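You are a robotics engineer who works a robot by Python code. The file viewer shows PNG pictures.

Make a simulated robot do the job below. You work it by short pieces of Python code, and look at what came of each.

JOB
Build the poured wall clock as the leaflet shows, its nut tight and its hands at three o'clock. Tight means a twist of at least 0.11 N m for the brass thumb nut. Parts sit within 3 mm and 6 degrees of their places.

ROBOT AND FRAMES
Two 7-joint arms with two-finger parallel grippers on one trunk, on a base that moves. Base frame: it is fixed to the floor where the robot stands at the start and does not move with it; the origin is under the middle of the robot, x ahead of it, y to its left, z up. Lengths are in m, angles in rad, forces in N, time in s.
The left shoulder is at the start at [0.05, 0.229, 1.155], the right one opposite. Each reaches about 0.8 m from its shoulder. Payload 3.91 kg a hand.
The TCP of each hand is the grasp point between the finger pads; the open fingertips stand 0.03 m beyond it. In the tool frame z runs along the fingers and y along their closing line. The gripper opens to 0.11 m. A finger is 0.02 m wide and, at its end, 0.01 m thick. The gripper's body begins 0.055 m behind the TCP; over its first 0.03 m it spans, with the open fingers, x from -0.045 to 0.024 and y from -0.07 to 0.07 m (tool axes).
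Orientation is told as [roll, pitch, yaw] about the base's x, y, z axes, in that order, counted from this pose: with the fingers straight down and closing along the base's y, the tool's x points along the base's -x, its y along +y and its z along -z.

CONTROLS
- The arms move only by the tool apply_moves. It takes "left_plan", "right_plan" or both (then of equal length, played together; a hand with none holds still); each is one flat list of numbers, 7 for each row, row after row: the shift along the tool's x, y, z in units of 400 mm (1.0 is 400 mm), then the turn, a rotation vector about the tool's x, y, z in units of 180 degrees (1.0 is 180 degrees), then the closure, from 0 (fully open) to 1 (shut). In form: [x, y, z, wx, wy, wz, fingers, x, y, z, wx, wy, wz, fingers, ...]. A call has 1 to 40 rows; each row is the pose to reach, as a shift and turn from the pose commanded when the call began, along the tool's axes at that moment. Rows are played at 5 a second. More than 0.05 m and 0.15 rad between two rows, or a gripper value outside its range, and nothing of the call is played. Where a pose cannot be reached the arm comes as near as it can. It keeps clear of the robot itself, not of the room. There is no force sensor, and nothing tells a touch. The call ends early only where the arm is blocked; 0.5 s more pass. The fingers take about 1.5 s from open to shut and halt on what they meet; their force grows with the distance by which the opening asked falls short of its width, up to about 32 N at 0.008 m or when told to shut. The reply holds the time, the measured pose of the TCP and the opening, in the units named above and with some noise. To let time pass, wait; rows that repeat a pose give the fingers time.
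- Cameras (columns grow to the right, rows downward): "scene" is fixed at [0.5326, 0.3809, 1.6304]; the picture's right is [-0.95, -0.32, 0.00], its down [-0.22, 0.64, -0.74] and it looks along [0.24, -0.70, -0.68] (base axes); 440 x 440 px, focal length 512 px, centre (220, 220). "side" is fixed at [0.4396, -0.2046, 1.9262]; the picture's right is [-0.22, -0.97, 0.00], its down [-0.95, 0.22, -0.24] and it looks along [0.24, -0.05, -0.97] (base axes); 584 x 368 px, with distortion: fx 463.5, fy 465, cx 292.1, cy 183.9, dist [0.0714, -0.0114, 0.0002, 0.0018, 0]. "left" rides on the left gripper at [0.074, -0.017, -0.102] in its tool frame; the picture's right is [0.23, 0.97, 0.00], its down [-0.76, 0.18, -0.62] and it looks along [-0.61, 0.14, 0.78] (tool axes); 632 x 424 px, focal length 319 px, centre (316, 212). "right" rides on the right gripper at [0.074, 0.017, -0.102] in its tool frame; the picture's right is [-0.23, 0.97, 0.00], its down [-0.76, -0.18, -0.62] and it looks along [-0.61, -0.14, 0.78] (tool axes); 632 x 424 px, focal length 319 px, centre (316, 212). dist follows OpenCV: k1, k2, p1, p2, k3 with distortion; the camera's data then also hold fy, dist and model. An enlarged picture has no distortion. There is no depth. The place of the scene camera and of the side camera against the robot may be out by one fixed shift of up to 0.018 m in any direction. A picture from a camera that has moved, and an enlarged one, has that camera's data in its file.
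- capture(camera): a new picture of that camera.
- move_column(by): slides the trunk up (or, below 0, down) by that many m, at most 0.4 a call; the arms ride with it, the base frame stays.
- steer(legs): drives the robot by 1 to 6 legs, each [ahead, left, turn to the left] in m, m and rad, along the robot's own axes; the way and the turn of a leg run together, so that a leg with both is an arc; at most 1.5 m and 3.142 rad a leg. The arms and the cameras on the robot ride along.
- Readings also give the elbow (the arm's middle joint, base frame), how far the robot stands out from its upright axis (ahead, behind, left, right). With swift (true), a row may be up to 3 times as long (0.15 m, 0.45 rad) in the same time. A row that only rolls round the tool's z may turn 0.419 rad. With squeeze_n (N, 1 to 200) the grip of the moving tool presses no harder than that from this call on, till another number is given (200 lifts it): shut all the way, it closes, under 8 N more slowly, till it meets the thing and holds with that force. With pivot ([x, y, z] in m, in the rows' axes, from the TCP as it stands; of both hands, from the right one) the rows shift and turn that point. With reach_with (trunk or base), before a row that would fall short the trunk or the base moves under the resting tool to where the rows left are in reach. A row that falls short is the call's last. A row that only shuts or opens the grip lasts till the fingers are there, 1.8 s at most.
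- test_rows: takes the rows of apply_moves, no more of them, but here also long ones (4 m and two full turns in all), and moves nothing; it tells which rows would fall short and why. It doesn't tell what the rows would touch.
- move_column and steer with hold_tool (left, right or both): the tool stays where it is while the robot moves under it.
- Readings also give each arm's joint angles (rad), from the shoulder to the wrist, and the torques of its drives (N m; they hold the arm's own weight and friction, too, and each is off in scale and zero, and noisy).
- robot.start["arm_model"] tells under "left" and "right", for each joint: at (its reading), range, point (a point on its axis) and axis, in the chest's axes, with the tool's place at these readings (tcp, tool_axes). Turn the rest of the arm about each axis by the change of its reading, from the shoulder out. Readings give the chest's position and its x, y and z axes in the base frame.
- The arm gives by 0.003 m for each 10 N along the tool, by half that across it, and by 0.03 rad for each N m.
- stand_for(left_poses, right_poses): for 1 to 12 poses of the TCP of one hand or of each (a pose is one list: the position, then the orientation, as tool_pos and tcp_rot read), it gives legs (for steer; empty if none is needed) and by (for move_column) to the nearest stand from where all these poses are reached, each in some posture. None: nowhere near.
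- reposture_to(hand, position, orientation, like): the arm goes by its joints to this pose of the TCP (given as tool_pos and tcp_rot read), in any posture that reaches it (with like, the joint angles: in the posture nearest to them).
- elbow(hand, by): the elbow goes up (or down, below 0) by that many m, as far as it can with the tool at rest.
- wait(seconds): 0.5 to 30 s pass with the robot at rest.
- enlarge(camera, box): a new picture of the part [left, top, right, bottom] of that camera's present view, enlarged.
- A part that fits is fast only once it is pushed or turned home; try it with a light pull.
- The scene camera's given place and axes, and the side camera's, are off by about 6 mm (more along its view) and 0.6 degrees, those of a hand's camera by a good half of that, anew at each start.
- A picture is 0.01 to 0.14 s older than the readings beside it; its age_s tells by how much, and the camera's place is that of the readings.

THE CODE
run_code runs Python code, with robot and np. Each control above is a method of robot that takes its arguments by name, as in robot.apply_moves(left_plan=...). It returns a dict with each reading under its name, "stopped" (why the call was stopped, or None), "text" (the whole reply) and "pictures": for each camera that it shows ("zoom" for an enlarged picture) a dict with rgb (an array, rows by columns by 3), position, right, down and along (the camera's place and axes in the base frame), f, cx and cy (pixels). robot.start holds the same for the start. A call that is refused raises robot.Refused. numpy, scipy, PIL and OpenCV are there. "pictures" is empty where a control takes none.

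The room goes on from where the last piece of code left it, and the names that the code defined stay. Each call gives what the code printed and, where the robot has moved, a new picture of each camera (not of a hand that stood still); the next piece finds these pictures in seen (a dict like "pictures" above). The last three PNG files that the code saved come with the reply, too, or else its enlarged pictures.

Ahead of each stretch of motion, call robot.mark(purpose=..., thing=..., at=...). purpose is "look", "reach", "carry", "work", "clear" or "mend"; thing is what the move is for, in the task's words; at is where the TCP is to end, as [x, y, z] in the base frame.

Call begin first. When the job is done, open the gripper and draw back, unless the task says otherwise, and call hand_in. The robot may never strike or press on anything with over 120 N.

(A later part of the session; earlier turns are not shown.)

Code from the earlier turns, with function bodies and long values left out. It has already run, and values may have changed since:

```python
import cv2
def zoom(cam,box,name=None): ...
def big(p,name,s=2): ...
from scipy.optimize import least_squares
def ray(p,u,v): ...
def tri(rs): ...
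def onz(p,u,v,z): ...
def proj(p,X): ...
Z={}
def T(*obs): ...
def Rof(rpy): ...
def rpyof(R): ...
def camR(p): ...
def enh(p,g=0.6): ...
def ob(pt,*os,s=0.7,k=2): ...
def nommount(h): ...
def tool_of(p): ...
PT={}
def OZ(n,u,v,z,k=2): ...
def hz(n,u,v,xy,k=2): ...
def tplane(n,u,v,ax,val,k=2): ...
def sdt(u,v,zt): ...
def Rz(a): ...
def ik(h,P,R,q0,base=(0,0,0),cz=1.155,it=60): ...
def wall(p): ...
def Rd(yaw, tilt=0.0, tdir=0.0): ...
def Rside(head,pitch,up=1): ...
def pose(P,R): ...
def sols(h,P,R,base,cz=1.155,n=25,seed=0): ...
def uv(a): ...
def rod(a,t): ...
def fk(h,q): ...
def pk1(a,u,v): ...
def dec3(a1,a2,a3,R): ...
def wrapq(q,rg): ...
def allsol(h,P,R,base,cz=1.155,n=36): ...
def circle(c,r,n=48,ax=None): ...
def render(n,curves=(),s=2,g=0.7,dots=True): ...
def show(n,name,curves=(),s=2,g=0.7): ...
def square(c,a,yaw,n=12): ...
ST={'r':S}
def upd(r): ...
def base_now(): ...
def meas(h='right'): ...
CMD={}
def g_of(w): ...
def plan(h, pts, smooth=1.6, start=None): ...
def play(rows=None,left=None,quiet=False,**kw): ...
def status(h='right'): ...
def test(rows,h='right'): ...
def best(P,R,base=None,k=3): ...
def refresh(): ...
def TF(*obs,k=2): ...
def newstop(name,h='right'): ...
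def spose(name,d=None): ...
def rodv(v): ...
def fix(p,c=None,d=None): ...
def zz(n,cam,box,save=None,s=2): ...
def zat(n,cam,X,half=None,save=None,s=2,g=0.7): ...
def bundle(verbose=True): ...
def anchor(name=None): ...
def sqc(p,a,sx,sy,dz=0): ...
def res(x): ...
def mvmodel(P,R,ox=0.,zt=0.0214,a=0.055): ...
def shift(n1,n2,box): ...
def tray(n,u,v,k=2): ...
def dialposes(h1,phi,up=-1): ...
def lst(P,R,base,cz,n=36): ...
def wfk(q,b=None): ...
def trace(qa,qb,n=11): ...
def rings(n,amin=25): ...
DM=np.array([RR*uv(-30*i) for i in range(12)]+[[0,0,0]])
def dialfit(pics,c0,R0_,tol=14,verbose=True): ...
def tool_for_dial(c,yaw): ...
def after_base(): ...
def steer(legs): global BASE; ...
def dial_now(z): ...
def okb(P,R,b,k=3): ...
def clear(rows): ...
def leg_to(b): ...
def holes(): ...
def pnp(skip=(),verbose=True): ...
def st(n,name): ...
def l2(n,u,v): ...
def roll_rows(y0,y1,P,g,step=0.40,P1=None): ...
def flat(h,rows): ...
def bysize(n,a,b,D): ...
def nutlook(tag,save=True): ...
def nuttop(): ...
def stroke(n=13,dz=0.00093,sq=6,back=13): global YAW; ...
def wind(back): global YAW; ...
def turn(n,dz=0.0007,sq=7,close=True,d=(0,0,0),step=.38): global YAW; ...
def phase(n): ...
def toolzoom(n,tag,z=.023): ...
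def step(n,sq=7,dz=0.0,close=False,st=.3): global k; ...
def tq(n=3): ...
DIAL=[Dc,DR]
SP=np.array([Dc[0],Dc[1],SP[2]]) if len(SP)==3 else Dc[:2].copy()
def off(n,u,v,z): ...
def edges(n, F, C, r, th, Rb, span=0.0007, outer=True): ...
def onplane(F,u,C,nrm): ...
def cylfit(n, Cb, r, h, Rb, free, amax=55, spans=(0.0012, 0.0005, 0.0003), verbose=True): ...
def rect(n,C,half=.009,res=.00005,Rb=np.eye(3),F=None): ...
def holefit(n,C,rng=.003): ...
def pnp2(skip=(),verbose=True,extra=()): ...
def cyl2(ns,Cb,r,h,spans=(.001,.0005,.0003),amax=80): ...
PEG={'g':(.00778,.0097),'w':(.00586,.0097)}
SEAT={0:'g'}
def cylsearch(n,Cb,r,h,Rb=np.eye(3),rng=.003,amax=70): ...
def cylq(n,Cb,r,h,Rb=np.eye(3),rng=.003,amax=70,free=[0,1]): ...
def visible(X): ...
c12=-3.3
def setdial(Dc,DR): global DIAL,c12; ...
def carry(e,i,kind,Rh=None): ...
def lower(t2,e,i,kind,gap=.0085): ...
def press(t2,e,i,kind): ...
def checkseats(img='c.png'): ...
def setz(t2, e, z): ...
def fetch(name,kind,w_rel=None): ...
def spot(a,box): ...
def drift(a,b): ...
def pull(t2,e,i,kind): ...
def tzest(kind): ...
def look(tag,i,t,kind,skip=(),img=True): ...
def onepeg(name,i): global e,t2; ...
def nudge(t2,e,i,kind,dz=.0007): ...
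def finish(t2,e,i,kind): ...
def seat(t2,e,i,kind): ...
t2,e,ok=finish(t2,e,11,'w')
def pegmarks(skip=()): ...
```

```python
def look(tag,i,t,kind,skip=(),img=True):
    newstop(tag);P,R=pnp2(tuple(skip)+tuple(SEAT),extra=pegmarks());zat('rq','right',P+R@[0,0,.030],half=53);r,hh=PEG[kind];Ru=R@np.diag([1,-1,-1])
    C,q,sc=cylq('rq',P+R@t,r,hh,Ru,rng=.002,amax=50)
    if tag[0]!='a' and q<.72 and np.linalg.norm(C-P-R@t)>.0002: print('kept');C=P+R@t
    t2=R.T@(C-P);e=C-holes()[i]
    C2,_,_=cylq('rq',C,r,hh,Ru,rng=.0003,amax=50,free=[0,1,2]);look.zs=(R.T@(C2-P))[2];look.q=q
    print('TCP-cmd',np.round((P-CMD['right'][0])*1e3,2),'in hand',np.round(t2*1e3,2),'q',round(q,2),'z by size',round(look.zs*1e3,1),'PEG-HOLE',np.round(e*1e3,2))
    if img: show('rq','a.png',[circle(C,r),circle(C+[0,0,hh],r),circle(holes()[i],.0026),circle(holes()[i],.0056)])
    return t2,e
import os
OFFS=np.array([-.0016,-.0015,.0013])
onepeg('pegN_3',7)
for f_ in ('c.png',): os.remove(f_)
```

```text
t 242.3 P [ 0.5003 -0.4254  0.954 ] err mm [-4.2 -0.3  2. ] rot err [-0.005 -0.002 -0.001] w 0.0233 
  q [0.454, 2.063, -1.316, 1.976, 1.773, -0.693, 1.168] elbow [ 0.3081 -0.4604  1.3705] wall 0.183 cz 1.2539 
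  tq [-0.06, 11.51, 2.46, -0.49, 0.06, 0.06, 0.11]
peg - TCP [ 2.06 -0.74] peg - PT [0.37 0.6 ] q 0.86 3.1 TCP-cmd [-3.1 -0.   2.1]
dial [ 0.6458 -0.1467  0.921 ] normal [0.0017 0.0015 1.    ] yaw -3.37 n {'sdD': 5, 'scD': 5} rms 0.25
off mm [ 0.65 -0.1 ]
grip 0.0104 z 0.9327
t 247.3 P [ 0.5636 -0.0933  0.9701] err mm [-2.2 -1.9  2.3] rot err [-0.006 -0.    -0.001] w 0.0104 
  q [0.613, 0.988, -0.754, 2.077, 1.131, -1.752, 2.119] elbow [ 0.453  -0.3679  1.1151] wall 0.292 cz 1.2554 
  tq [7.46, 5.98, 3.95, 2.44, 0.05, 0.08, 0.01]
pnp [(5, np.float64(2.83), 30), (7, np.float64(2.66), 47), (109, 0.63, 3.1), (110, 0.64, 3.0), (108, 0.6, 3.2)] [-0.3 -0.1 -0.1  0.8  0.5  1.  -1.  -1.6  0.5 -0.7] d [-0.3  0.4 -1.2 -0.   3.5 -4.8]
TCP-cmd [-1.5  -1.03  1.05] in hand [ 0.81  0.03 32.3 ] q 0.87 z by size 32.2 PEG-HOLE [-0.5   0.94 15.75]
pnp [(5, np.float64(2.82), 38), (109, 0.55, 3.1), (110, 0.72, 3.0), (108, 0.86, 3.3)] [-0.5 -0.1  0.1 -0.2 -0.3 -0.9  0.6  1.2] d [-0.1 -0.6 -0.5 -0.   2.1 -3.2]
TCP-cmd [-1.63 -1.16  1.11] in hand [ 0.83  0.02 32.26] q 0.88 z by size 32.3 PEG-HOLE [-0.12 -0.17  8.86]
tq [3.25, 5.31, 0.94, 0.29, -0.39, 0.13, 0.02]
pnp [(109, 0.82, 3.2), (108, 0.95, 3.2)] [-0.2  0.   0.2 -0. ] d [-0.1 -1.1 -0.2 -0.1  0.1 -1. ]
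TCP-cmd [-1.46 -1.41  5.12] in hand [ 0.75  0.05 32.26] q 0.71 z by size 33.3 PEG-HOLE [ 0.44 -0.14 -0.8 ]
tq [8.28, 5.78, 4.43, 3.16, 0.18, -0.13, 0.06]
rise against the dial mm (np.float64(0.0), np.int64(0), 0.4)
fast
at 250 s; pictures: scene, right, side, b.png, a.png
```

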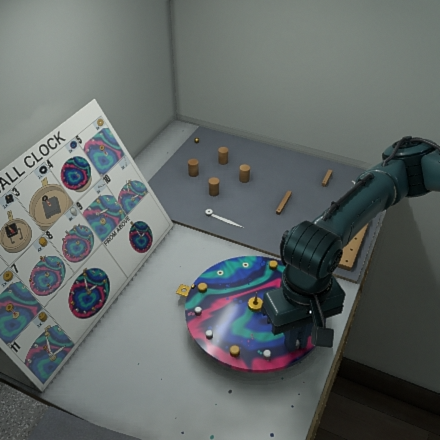

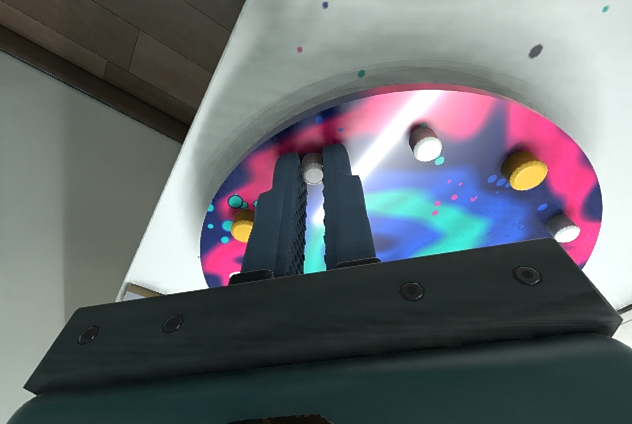

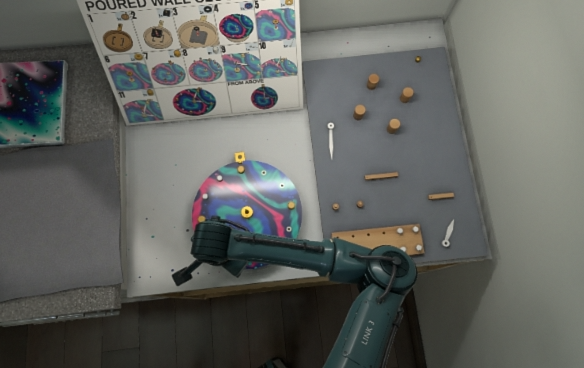

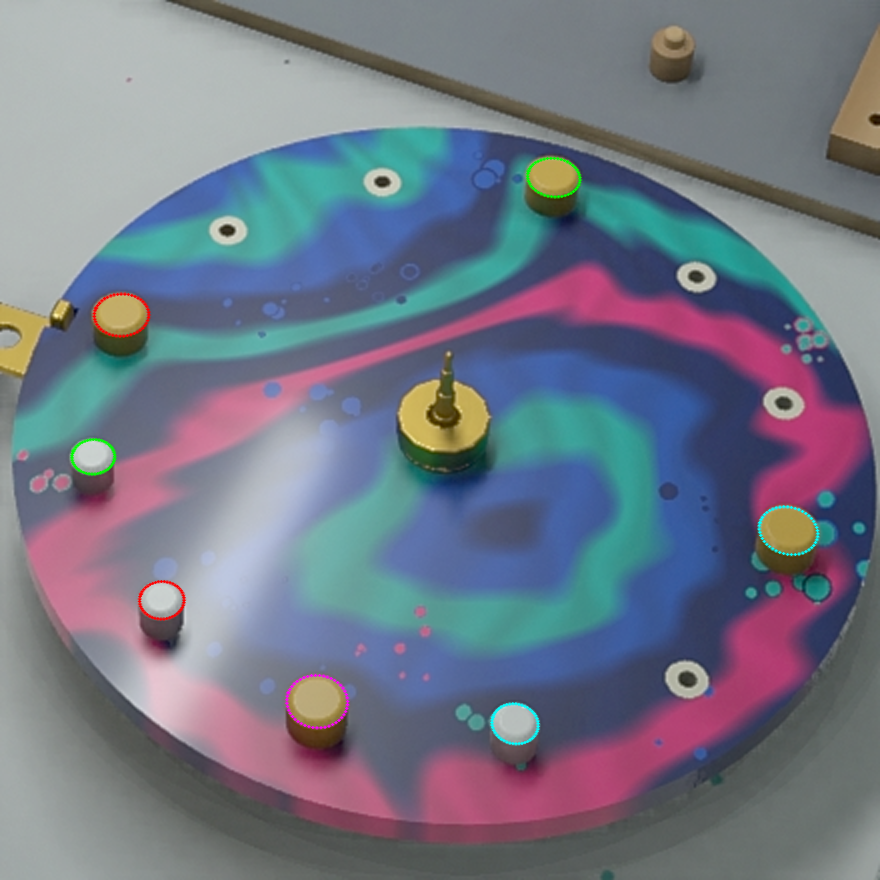

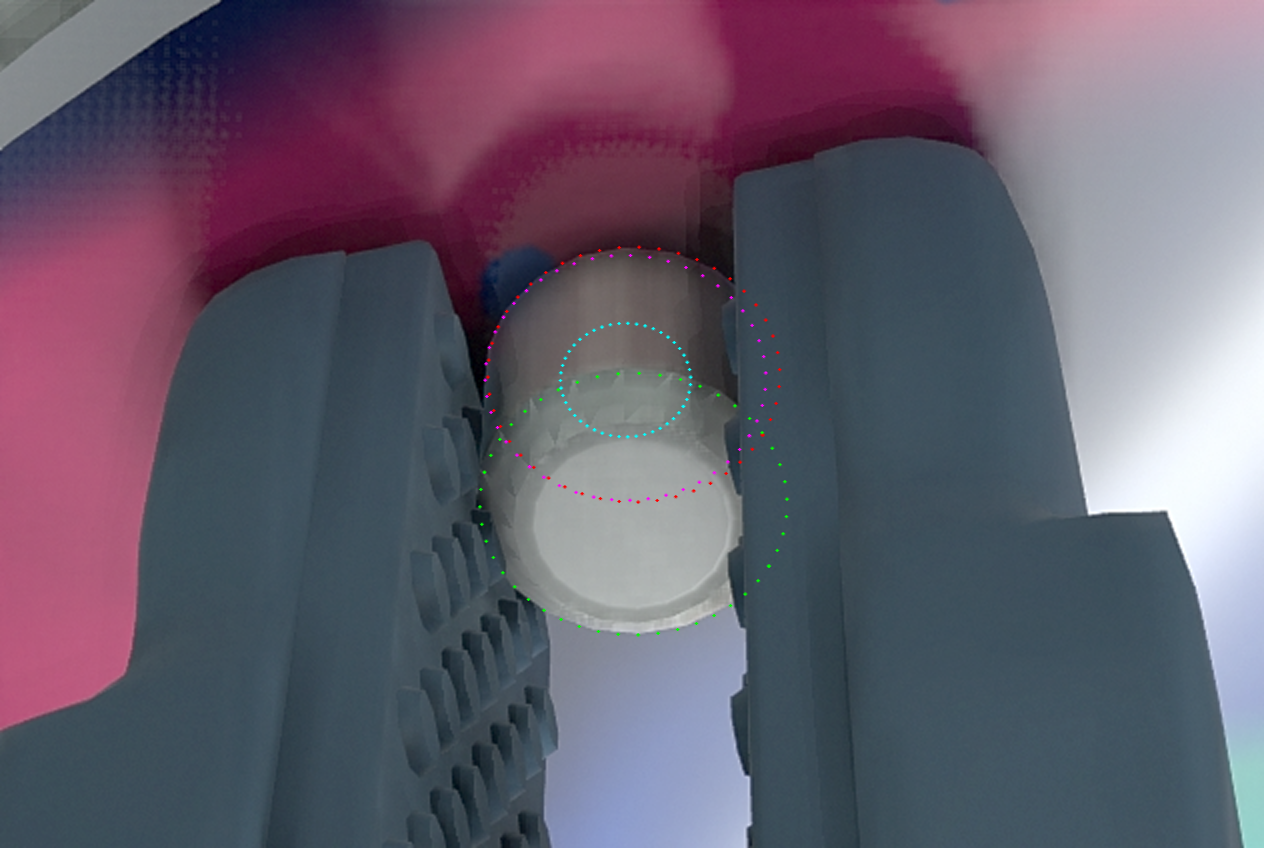

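```python
_holefit=holefit
def holefit(n,C,rng=.003):
    o=_holefit(n,C,rng)
    return o if o and abs(o[1]-.00264)<.00007 and o[2]>=38 else None
def dial_now(z):
    zat('scD','scene',DIAL[0],half=72);zat('sdD','side',DIAL[0],half=100);H=holes();A=[];B=[]
    for i,kd in SEAT.items():
        for n in ('scD','sdD'):
            C,q,sc=cylq(n,H[i],*PEG[kd],rng=.002)
            if sc>2.6: A.append(DM[i][:2]);B.append(C[:2])
    A=np.array(A);B=np.array(B);f=lambda x:((A@Rz(x[2])[:2,:2].T+x[:2]-B)/.0003).ravel()
    s=least_squares(f,[DIAL[0][0],DIAL[0][1],np.radians(c12)],loss='cauchy',x_scale=.001)
    print('dial',s.x[:2],round(np.degrees(s.x[2]),2),'n',len(A),'med err',round(float(np.median(np.abs(s.fun)))*.3,2));return np.array([s.x[0],s.x[1],z]),Rz(s.x[2])
onepeg('pegF_4',1)
os.remove('c.png')
```

```text
t 254.4 P [ 0.5385 -0.4638  0.9545] err mm [-2.3 -1.1  2.5] rot err [-0.004  0.002 -0.002] w 0.0235 
  q [0.435, 1.988, -1.26, 1.756, 1.915, -0.771, 0.974] elbow [ 0.3229 -0.4634  1.3553] wall 0.182 cz 1.2541 
  tq [0.57, 12.18, 2.95, -1.25, 0.06, 0.04, 0.11]
peg - TCP [ 0.52 -0.49] peg - PT [0.14 0.27] q 0.9 3.4 TCP-cmd [-1.8 -0.6  2.1]
dial [ 0.6462 -0.1466] -3.15 n 16 med err 0.37
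grip 0.0103 z 0.9314
t 259.4 P [ 0.727  -0.1992  0.9696] err mm [-2.6 -0.6  1.8] rot err [-0.004  0.002 -0.002] w 0.0103 
  q [0.778, 0.977, -0.679, 1.407, 1.129, -1.684, 1.489] elbow [ 0.4739 -0.3563  1.1348] wall 0.306 cz 1.2543 
  tq [10.3, 6.86, 4.43, 2.55, 0.17, 0.02, 0.02]
pnp [(1, np.float64(2.66), 55), (2, np.float64(2.65), 60), (4, np.float64(2.65), 60), (100, 0.66, 3.2), (103, 0.67, 3.5)] [-0.3 -0.1  0.1 -0.3 -0.5  0.2 -0.   0.1  1.1  0. ] d [ 0.2 -0.1 -0.4  0.2  0.4  3.8]
TCP-cmd [-1.94 -0.62  1.19] in hand [-0.94 -0.1  32.3 ] q 0.74 z by size 31.5 PEG-HOLE [ 0.14 -0.05 15.89]
pnp [(2, np.float64(2.64), 60), (100, 0.55, 3.3), (103, 0.68, 3.5)] [ 0.1 -0.6 -0.1 -0.   0.   0.5] d [-0.5  0.2 -0.4  0.   0.2  4.2]
TCP-cmd [-2.   -0.7   0.76] in hand [-0.66 -0.01 31.84] q 0.79 z by size 31.4 PEG-HOLE [-0.05 -0.06  8.38]
tq [7.01, 6.31, 2.49, 1.16, -0.29, 0.27, 0.04]
pnp [(2, np.float64(2.63), 60), (100, 0.72, 3.4), (103, 0.83, 3.5)] [ 0.  -0.2  0.1 -0.1 -0.1  0.4] d [-0.7  0.9  0.4 -0.1  0.4  3.7]
TCP-cmd [-2.09 -0.75  5.56] in hand [-0.7  -0.   31.84] q 0.87 z by size 32.2 PEG-HOLE [-0.02  0.03 -0.  ]
tq [12.79, 8.51, 5.72, 2.71, -0.12, 0.05, 0.01]
rise against the dial mm (np.float64(0.0), np.int64(0), 0.58)
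fast
at 262 s; pictures: scene, right, side, b.png, a.png
```

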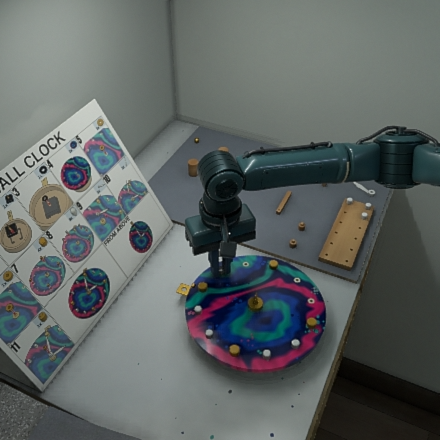

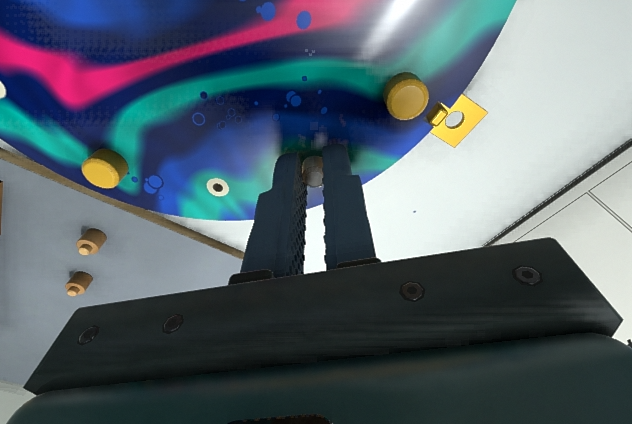

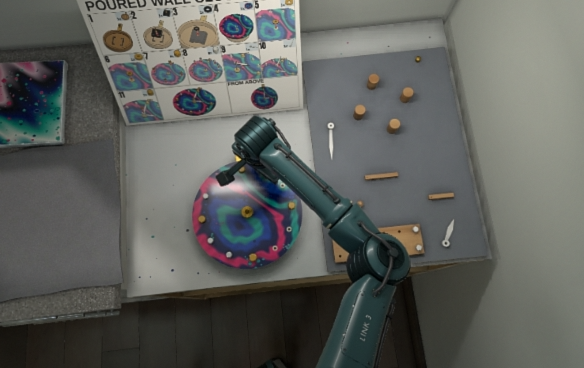

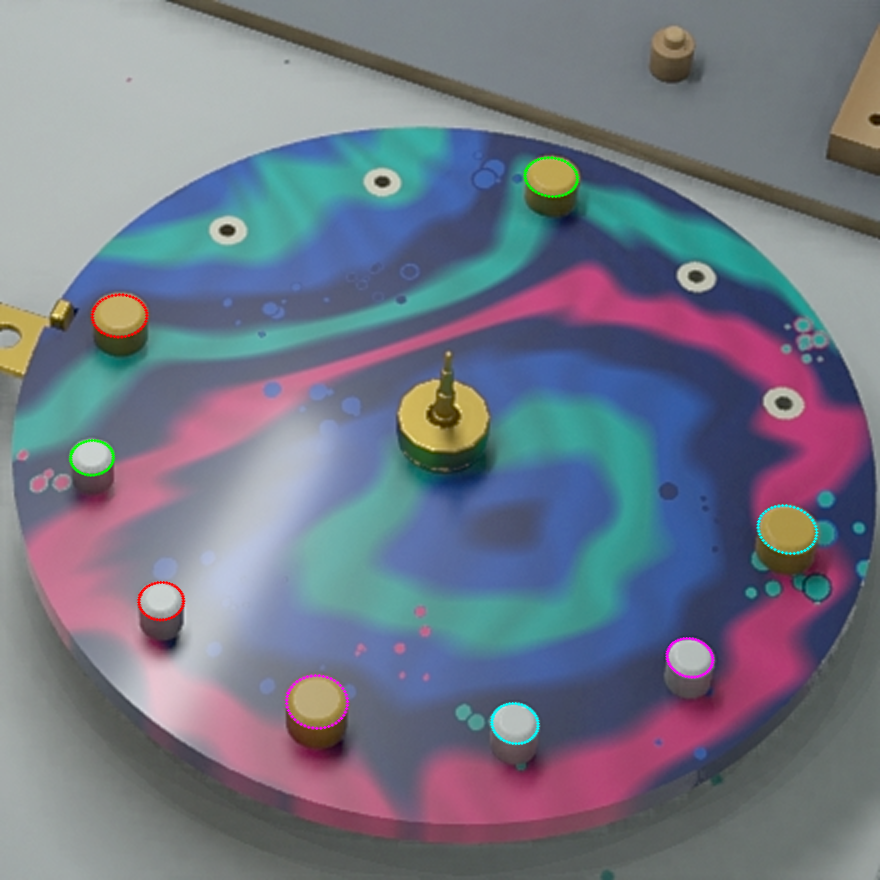

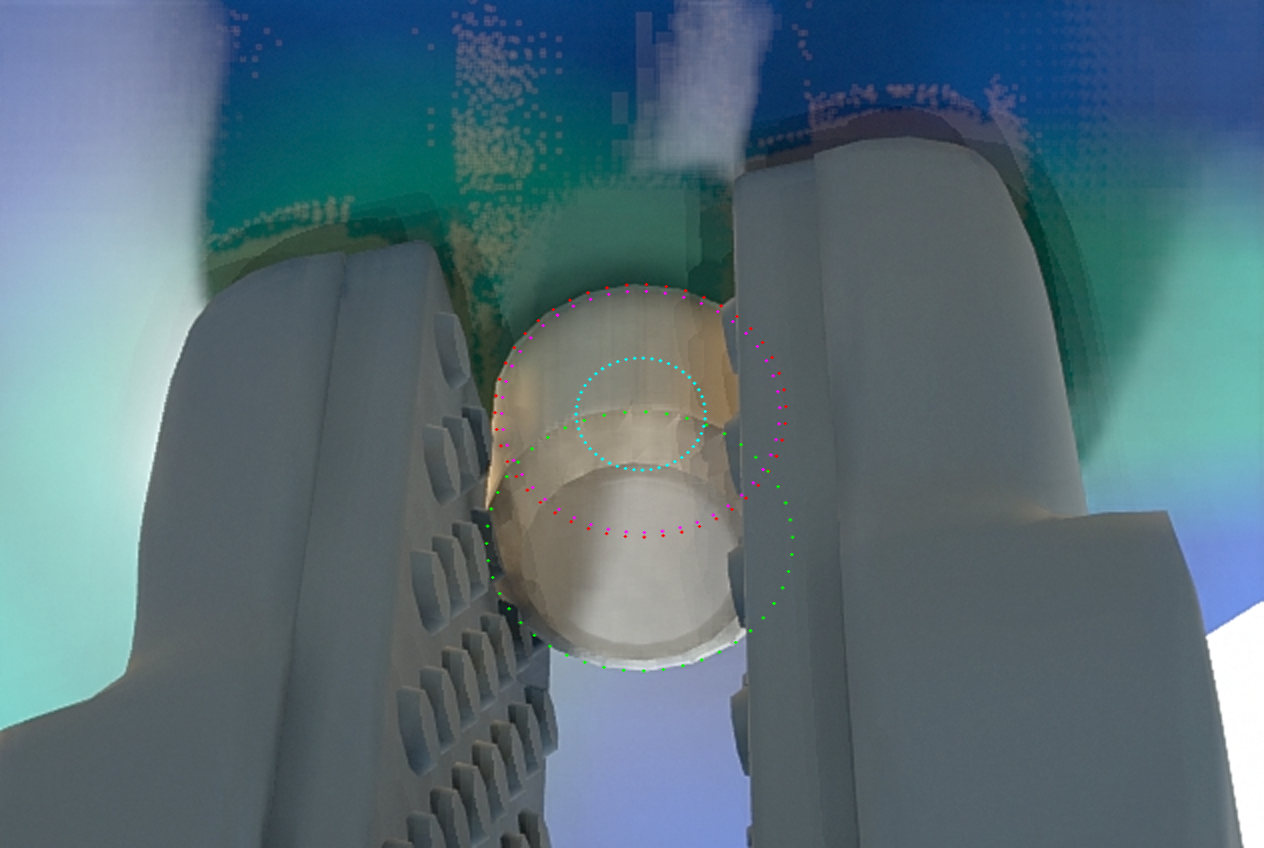

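```python
zat('hrD','side',(PT['hourhub']+PT['hourtip'])/2,half=49);zat('mnD','side',(PT['minhub']+PT['mintip'])/2,half=49)
onepeg('pegF_5',2)
os.remove('c.png')
```

```text
t 266.2 P [ 0.5339 -0.497   0.9548] err mm [-3.3 -0.4  2.8] rot err [-0.001 -0.003 -0.001] w 0.0237 
  q [0.431, 1.995, -1.312, 1.663, 2.033, -0.754, 0.806] elbow [ 0.3234 -0.4659  1.3573] wall 0.179 cz 1.2554 
  tq [0.18, 13.16, 2.78, -1.43, 0.07, 0.07, 0.1]
peg - TCP [ 0.92 -1.54] peg - PT [-0.42 -0.53] q 0.89 3.4 TCP-cmd [-2.8 -0.3  2.8]
dial [ 0.6471 -0.1476] -3.47 n 18 med err 0.39
grip 0.0104 z 0.9325
t 271.1 P [ 0.6911 -0.2352  0.9688] err mm [-1.2 -1.7  1. ] rot err [-0.002 -0.003 -0.003] w 0.0104 
  q [0.571, 1.121, -0.538, 1.581, 1.192, -1.651, 1.513] elbow [ 0.44   -0.3975  1.1434] wall 0.261 cz 1.2554 
  tq [8.99, 8.63, 4.55, 2.26, 0.13, -0.06, 0.03]
pnp [(2, np.float64(2.64), 49), (4, np.float64(2.63), 60), (100, 0.74, 3.3), (103, 0.8, 3.4), (101, 0.95, 3.2)] [ 0.2 -0.4 -0.9 -0.1 -0.2  0.6  0.7  0.6  0.2 -0.7] d [-1.2  0.4  0.3 -0.   1.3 -0.5]
TCP-cmd [-1.32 -1.44  1.24] in hand [ 1.07  0.04 32.3 ] q 0.82 z by size 32.5 PEG-HOLE [-0.33  0.85 15.94]
pnp [(4, np.float64(2.63), 60), (100, 0.96, 3.3), (103, 0.93, 3.5), (101, 0.99, 3.1)] [-0.7 -0.1 -0.2  0.4  0.7  0.4  0.3 -0.7] d [-0.3 -0.7  0.8 -0.1  1.  -0.1]
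TCP-cmd [-2.22 -2.27  1.78] in hand [ 1.02  0.01 32.43] q 0.84 z by size 32.3 PEG-HOLE [-0.95 -0.84  9.33]
pnp [(4, np.float64(2.64), 60), (100, 0.74, 3.3), (103, 0.74, 3.5), (101, 0.93, 3.1)] [-0.8 -0.2 -0.3  0.4  1.1  0.5  0.3 -0.8] d [-1.4 -0.6  0.2 -0.2  1.4 -0.5]
TCP-cmd [-2.39 -2.02  1.58] in hand [ 1.02  0.02 32.43] q 0.79 z by size 32.3 PEG-HOLE [-0.14  0.23  8.44]
tq [5.66, 6.35, 2.63, 1.19, -0.07, 0.84, 0.01]
pnp [(4, np.float64(2.64), 60), (100, 0.59, 3.2), (103, 0.65, 3.4), (101, 0.88, 3.1)] [-0.9 -0.3 -0.8  0.3  1.7  0.5  0.8 -0.5] d [-0.5 -1.  -0.3 -0.5  2.4 -1. ]
TCP-cmd [-2.46 -1.78  6.45] in hand [ 0.94  0.   32.43] q 0.87 z by size 33.1 PEG-HOLE [-0.05  0.13  0.08]
tq [10.29, 9.64, 5.85, 3.07, 0.16, 0.15, 0.11]
rise against the dial mm (np.float64(0.0), np.int64(0), 0.48)
fast
at 275 s; pictures: scene, right, side, b.png, a.png
```

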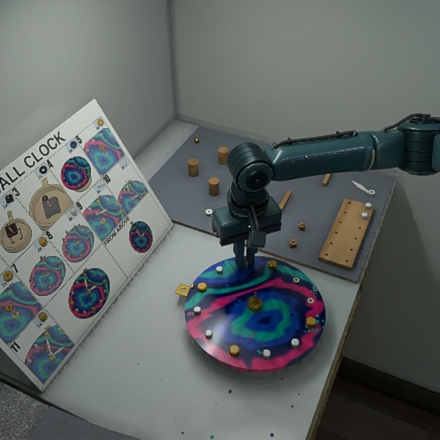

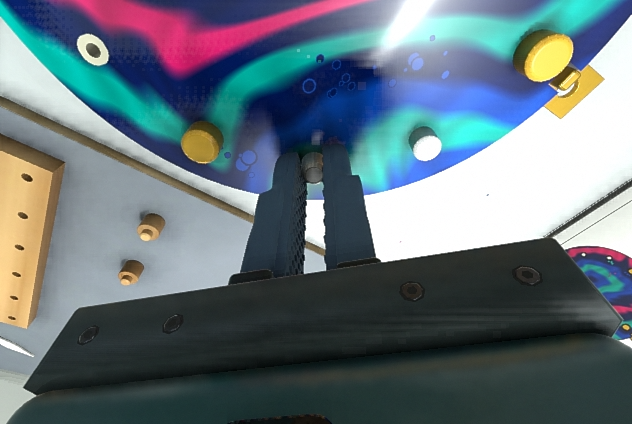

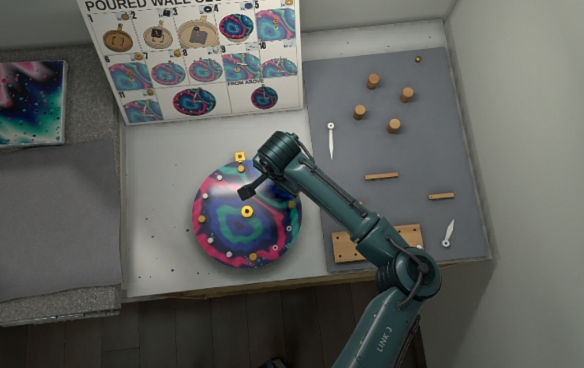

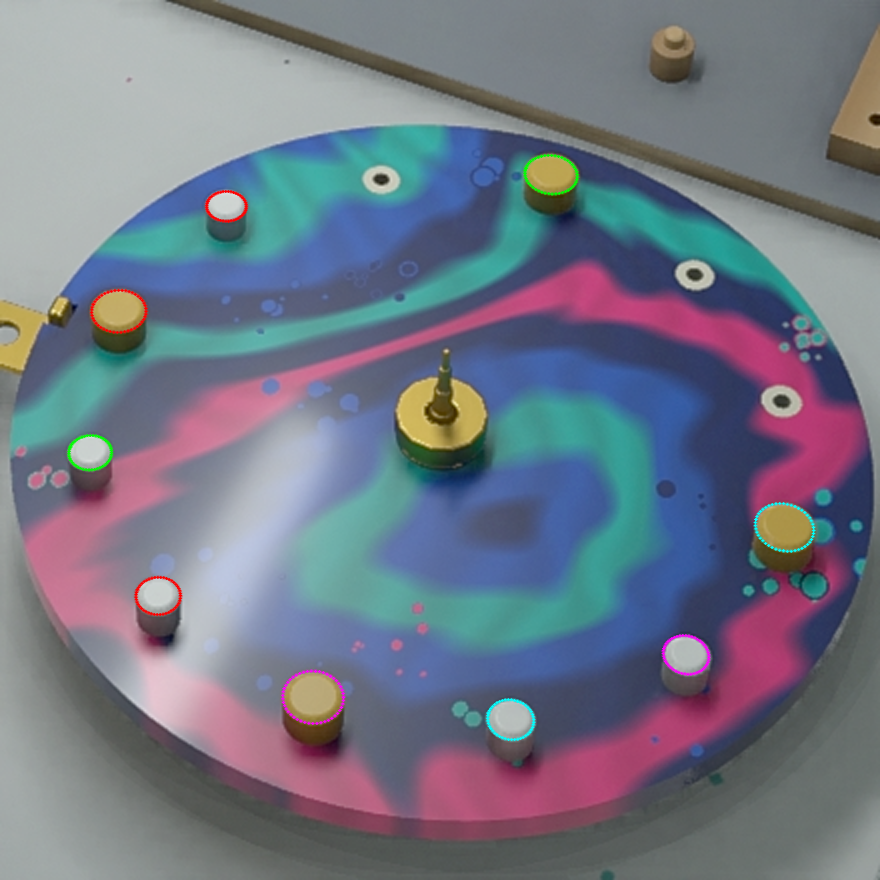

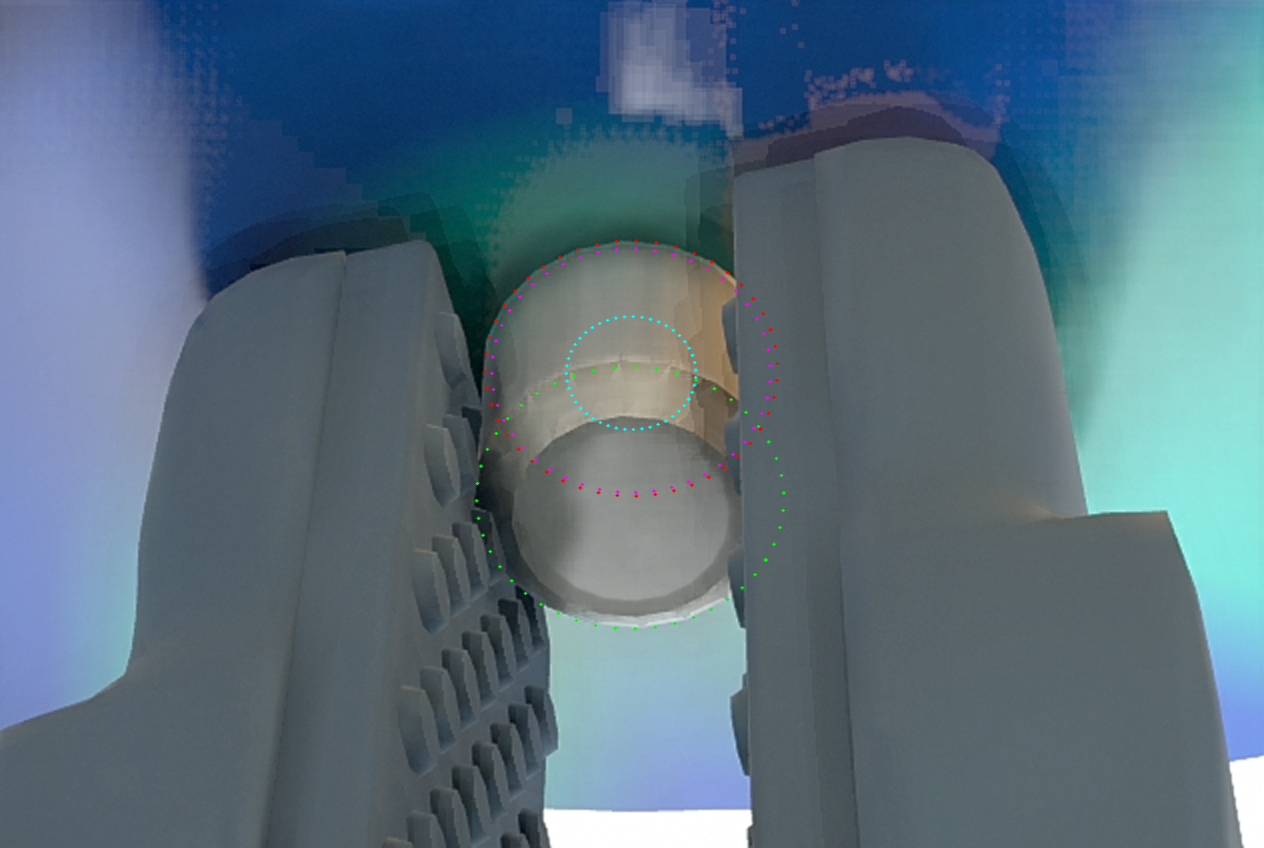

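```python
zat('hrS','scene',(PT['hourhub']+PT['hourtip'])/2,half=37)
def onepeg(name,i,hook=None):
    global t2,e
    e,Dc,DR=fetch(name,'w');setdial(Dc,DR);checkseats('b.png')
    if hook: hook()
    if not(np.hypot(*e)<.004 and fetch.q>.5): print('PEG NOT AS EXPECTED');return False
    t2,e=carry(e,i,'w');z=float(np.clip(.6*look.zs+.4*.0323,.0312,.0334));t2,e=setz(t2,e,z)
    if np.hypot(*e[:2])>.003 or look.q<.45: print('CHECK');return False
    t2,e,ok=seat(t2,e,i,'w');return ok
def hook():
    zat('mnS','scene',(PT['minhub']+PT['mintip'])/2,half=37);zat('cpS','scene',PT['cap'],half=37);zat('cpD','side',PT['cap'],half=49)
onepeg('pegN_4',5,hook)
os.remove('c.png')
```

```text
t 278.4 P [ 0.4987 -0.4573  0.9546] err mm [-2.2  1.1  2.6] rot err [-0.003 -0.001 -0.002] w 0.0233 
  q [0.368, 2.08, -1.332, 1.887, 1.944, -0.621, 0.965] elbow [ 0.3148 -0.4568  1.3816] wall 0.187 cz 1.2556 
  tq [-0.24, 11.47, 2.18, -1.34, 0.08, 0.05, 0.09]
peg - TCP [ 1.8  -1.81] peg - PT [ 1.22 -0.02] q 0.83 3.1 TCP-cmd [-2.   0.4  1.8]
dial [ 0.6472 -0.1474] -3.1 n 20 med err 0.42
grip 0.0104 z 0.9316
t 283.0 P [ 0.5595 -0.1913  0.9682] err mm [-2.1 -1.2  0.4] rot err [-0.001 -0.001 -0.005] w 0.0104 
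  q [0.136, 1.285, -0.332, 2.14, 1.229, -1.571, 1.913] elbow [ 0.3896 -0.4415  1.1651] wall 0.211 cz 1.2556 
  tq [4.64, 9.72, 4.28, 2.29, 0.22, 0.08, 0.05]
pnp [(5, np.float64(2.66), 49), (106, 0.52, 3.3)] [-0.3 -0.3  0.2  0.2] d [-1.6 -0.9 -0.2  0.   0.1 -1.9]
TCP-cmd [-1.89 -2.11  0.61] in hand [ 1.25 -0.05 32.3 ] q 0.9 z by size 32.2 PEG-HOLE [-1.1   0.28 15.3 ]
pnp [(106, 0.68, 3.2)] [-0.  0.] d [-0.8 -0.6 -0.  -0.   0.   0.2]
TCP-cmd [-2.07 -1.18  1.18] in hand [ 1.3  -0.05 32.24] q 0.88 z by size 32.1 PEG-HOLE [-0.21  0.99  9.38]
pnp [(106, 0.93, 3.4)] [-0. -0.] d [-0.3  0.3 -0.   0.   0.   0.1]
TCP-cmd [-1.74 -1.11  0.21] in hand [ 1.3  -0.05 32.24] q 0.9 z by size 32.1 PEG-HOLE [0.34 0.04 7.71]
tq [2.52, 8.64, 2.32, 0.56, -0.46, -0.05, 0.04]
pnp [(106, 0.98, 3.4)] [-0.  0.] d [-0.1 -0.4  0.  -0.   0.   0. ]
TCP-cmd [-1.39 -1.24  3.95] in hand [ 1.25 -0.05 32.24] q 0.9 z by size 32.7 PEG-HOLE [ 0.45 -0.1  -1.06]
tq [5.86, 10.11, 5.04, 2.95, 0.22, -0.01, 0.06]
rise against the dial mm (np.float64(0.0), np.int64(0), 0.45)
fast
at 286 s; pictures: scene, right, side, b.png, a.png
```

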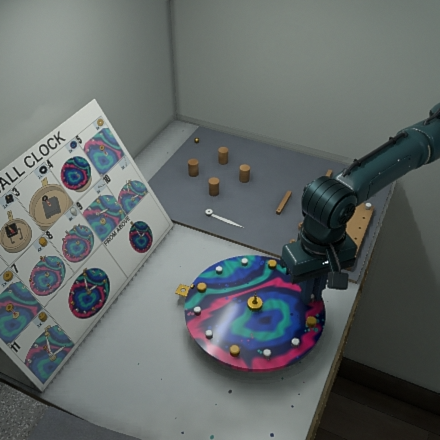

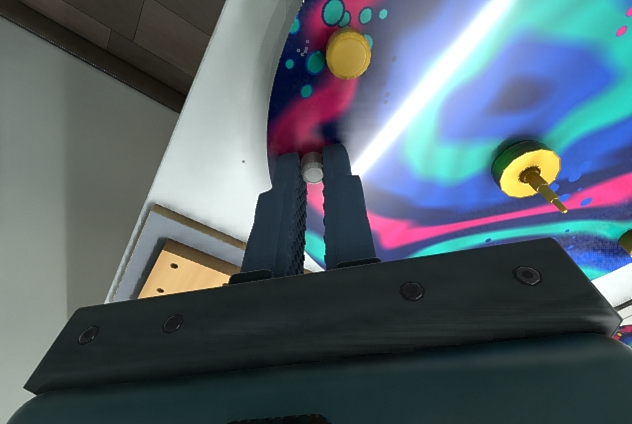

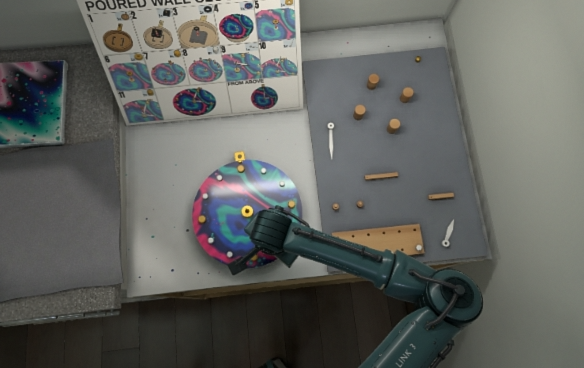

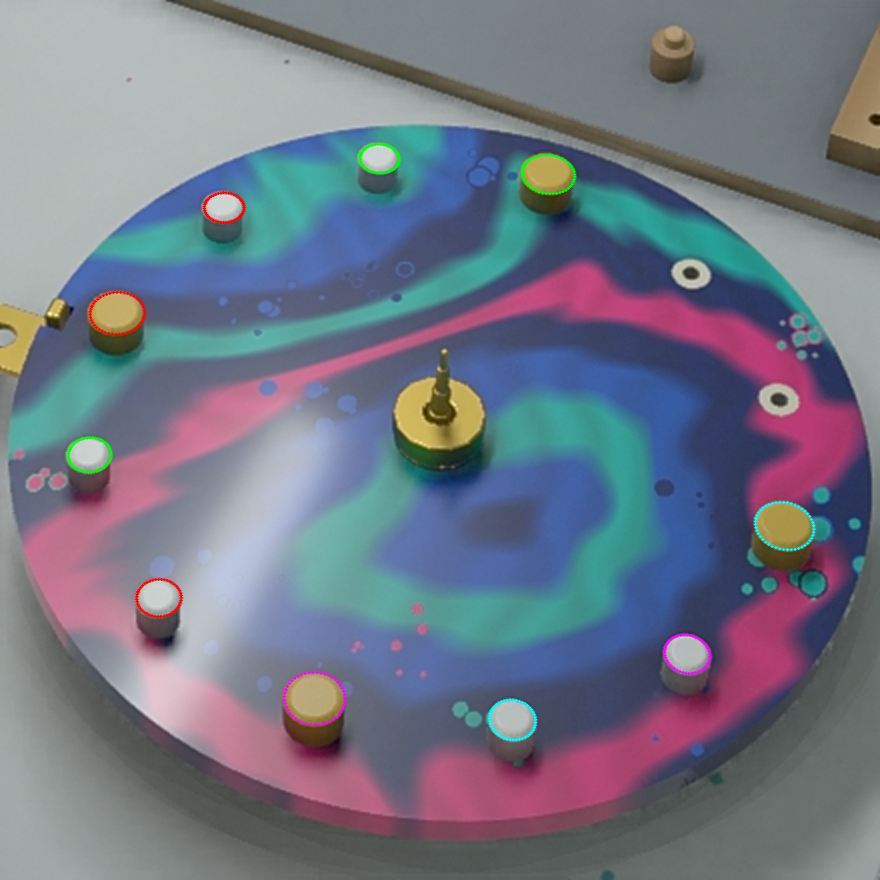

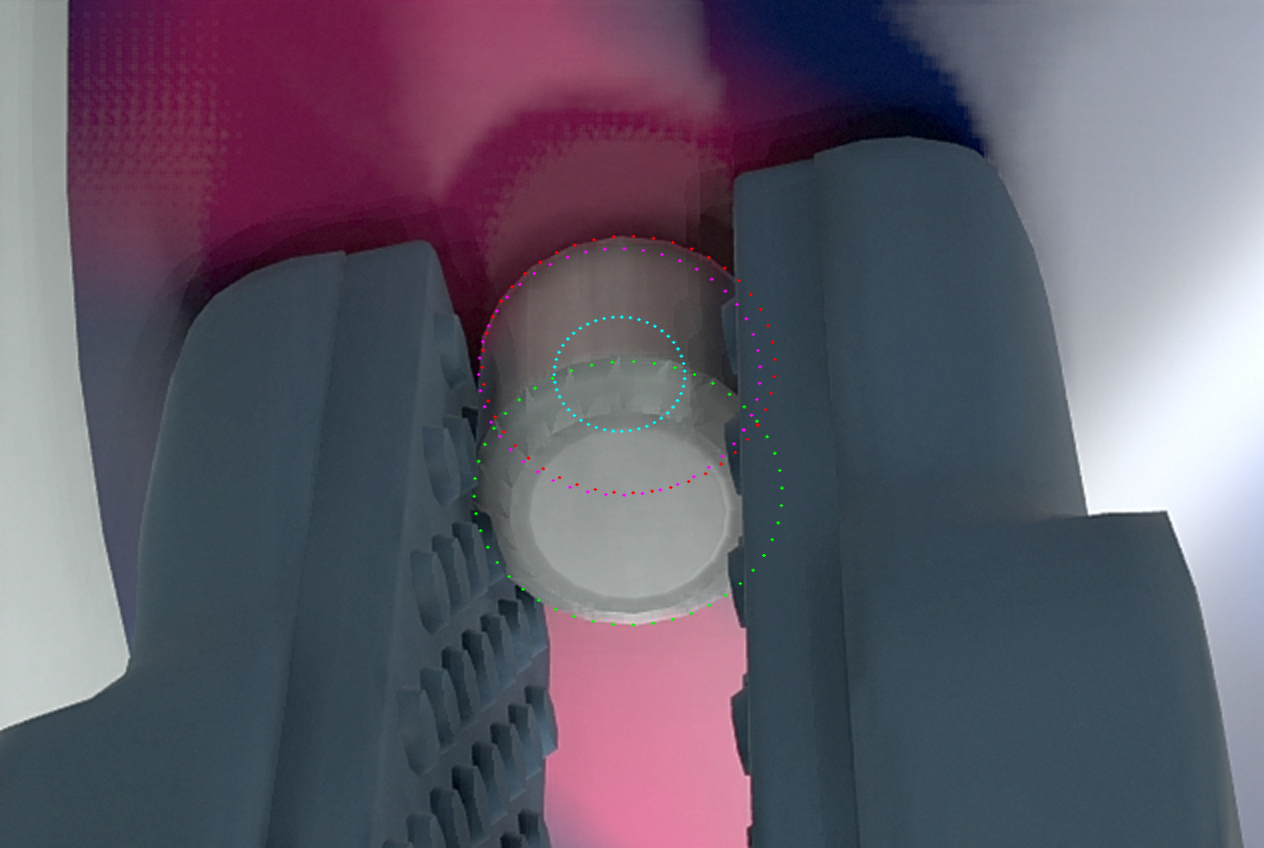

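```python
zat('spA','right',[SP[0],SP[1],.943],half=53)
def hook():
    zat('hrH','right',PT['hourhub'],half=53)
onepeg('pegN_5',4,hook)
os.remove('c.png');os.remove('a.png');show('spA','d.png');show('hrH','e.png')
```

```text
t 290.5 P [ 0.4957 -0.4921  0.9539] err mm [-1.8  0.   1.9] rot err [-0.002 -0.002 -0.002] w 0.0233 
  q [0.417, 2.073, -1.405, 1.784, 2.049, -0.642, 0.796] elbow [ 0.3113 -0.4595  1.3814] wall 0.184 cz 1.2556 
  tq [-0.64, 12.82, 2.16, -1.28, 0.08, 0.04, 0.11]
peg - TCP [ 0.08 -1.12] peg - PT [ 0.38 -0.19] q 0.81 3.2 TCP-cmd [-1.1 -0.4  1.2]
dial [ 0.6475 -0.1477] -2.78 n 22 med err 0.38
grip 0.0105 z 0.9311
t 295.2 P [ 0.5952 -0.2295  0.9681] err mm [-1.  -1.1  0.3] rot err [-0.002 -0.002 -0.002] w 0.0104 
  q [0.075, 1.328, -0.234, 1.998, 1.285, -1.532, 1.747] elbow [ 0.39   -0.4465  1.1761] wall 0.207 cz 1.2536 
  tq [4.79, 10.69, 4.7, 2.11, 0.17, 0.07, 0.09]
pnp [(101, 0.7, 3.1), (102, 0.86, 3.2), (105, 1.0, 3.6)] [-0.2 -0.2  0.1  0.1  0.   0. ] d [-1.1 -1.3 -0.3 -0.1  0.3  0.5]
TCP-cmd [-1.55 -2.12 -0.14] in hand [ 0.14 -0.02 32.3 ] q 0.93 z by size 32.3 PEG-HOLE [-0.02 -0.61 14.55]
pnp [(101, 0.71, 3.0), (102, 0.76, 3.2), (105, 0.97, 3.7)] [-0.  -0.2 -0.1 -0.   0.1  0.1] d [-0.1 -0.7 -1.  -0.1  0.4  0.7]
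TCP-cmd [-1.06 -1.99 -0.12] in hand [ 0.14 -0.03 32.31] q 0.82 z by size 32.1 PEG-HOLE [0.42 0.14 8.83]
tq [3.44, 8.64, 3.08, 1.42, 0.03, 0.39, 0.04]
pnp [(105, 1.0, 3.7)] [-0.  0.] d [-0.2 -0.5  0.  -0.   0.   0.1]
TCP-cmd [-1.09 -2.21  3.74] in hand [ 0.13 -0.03 32.31] q 0.93 z by size 32.2 PEG-HOLE [ 0.05 -0.25 -0.94]
tq [5.83, 11.13, 5.65, 2.51, 0.21, -0.01, 0.01]
rise against the dial mm (np.float64(0.0), np.int64(0), 0.43)
fast
at 298 s; pictures: scene, right, side, b.png, d.png, e.png
```

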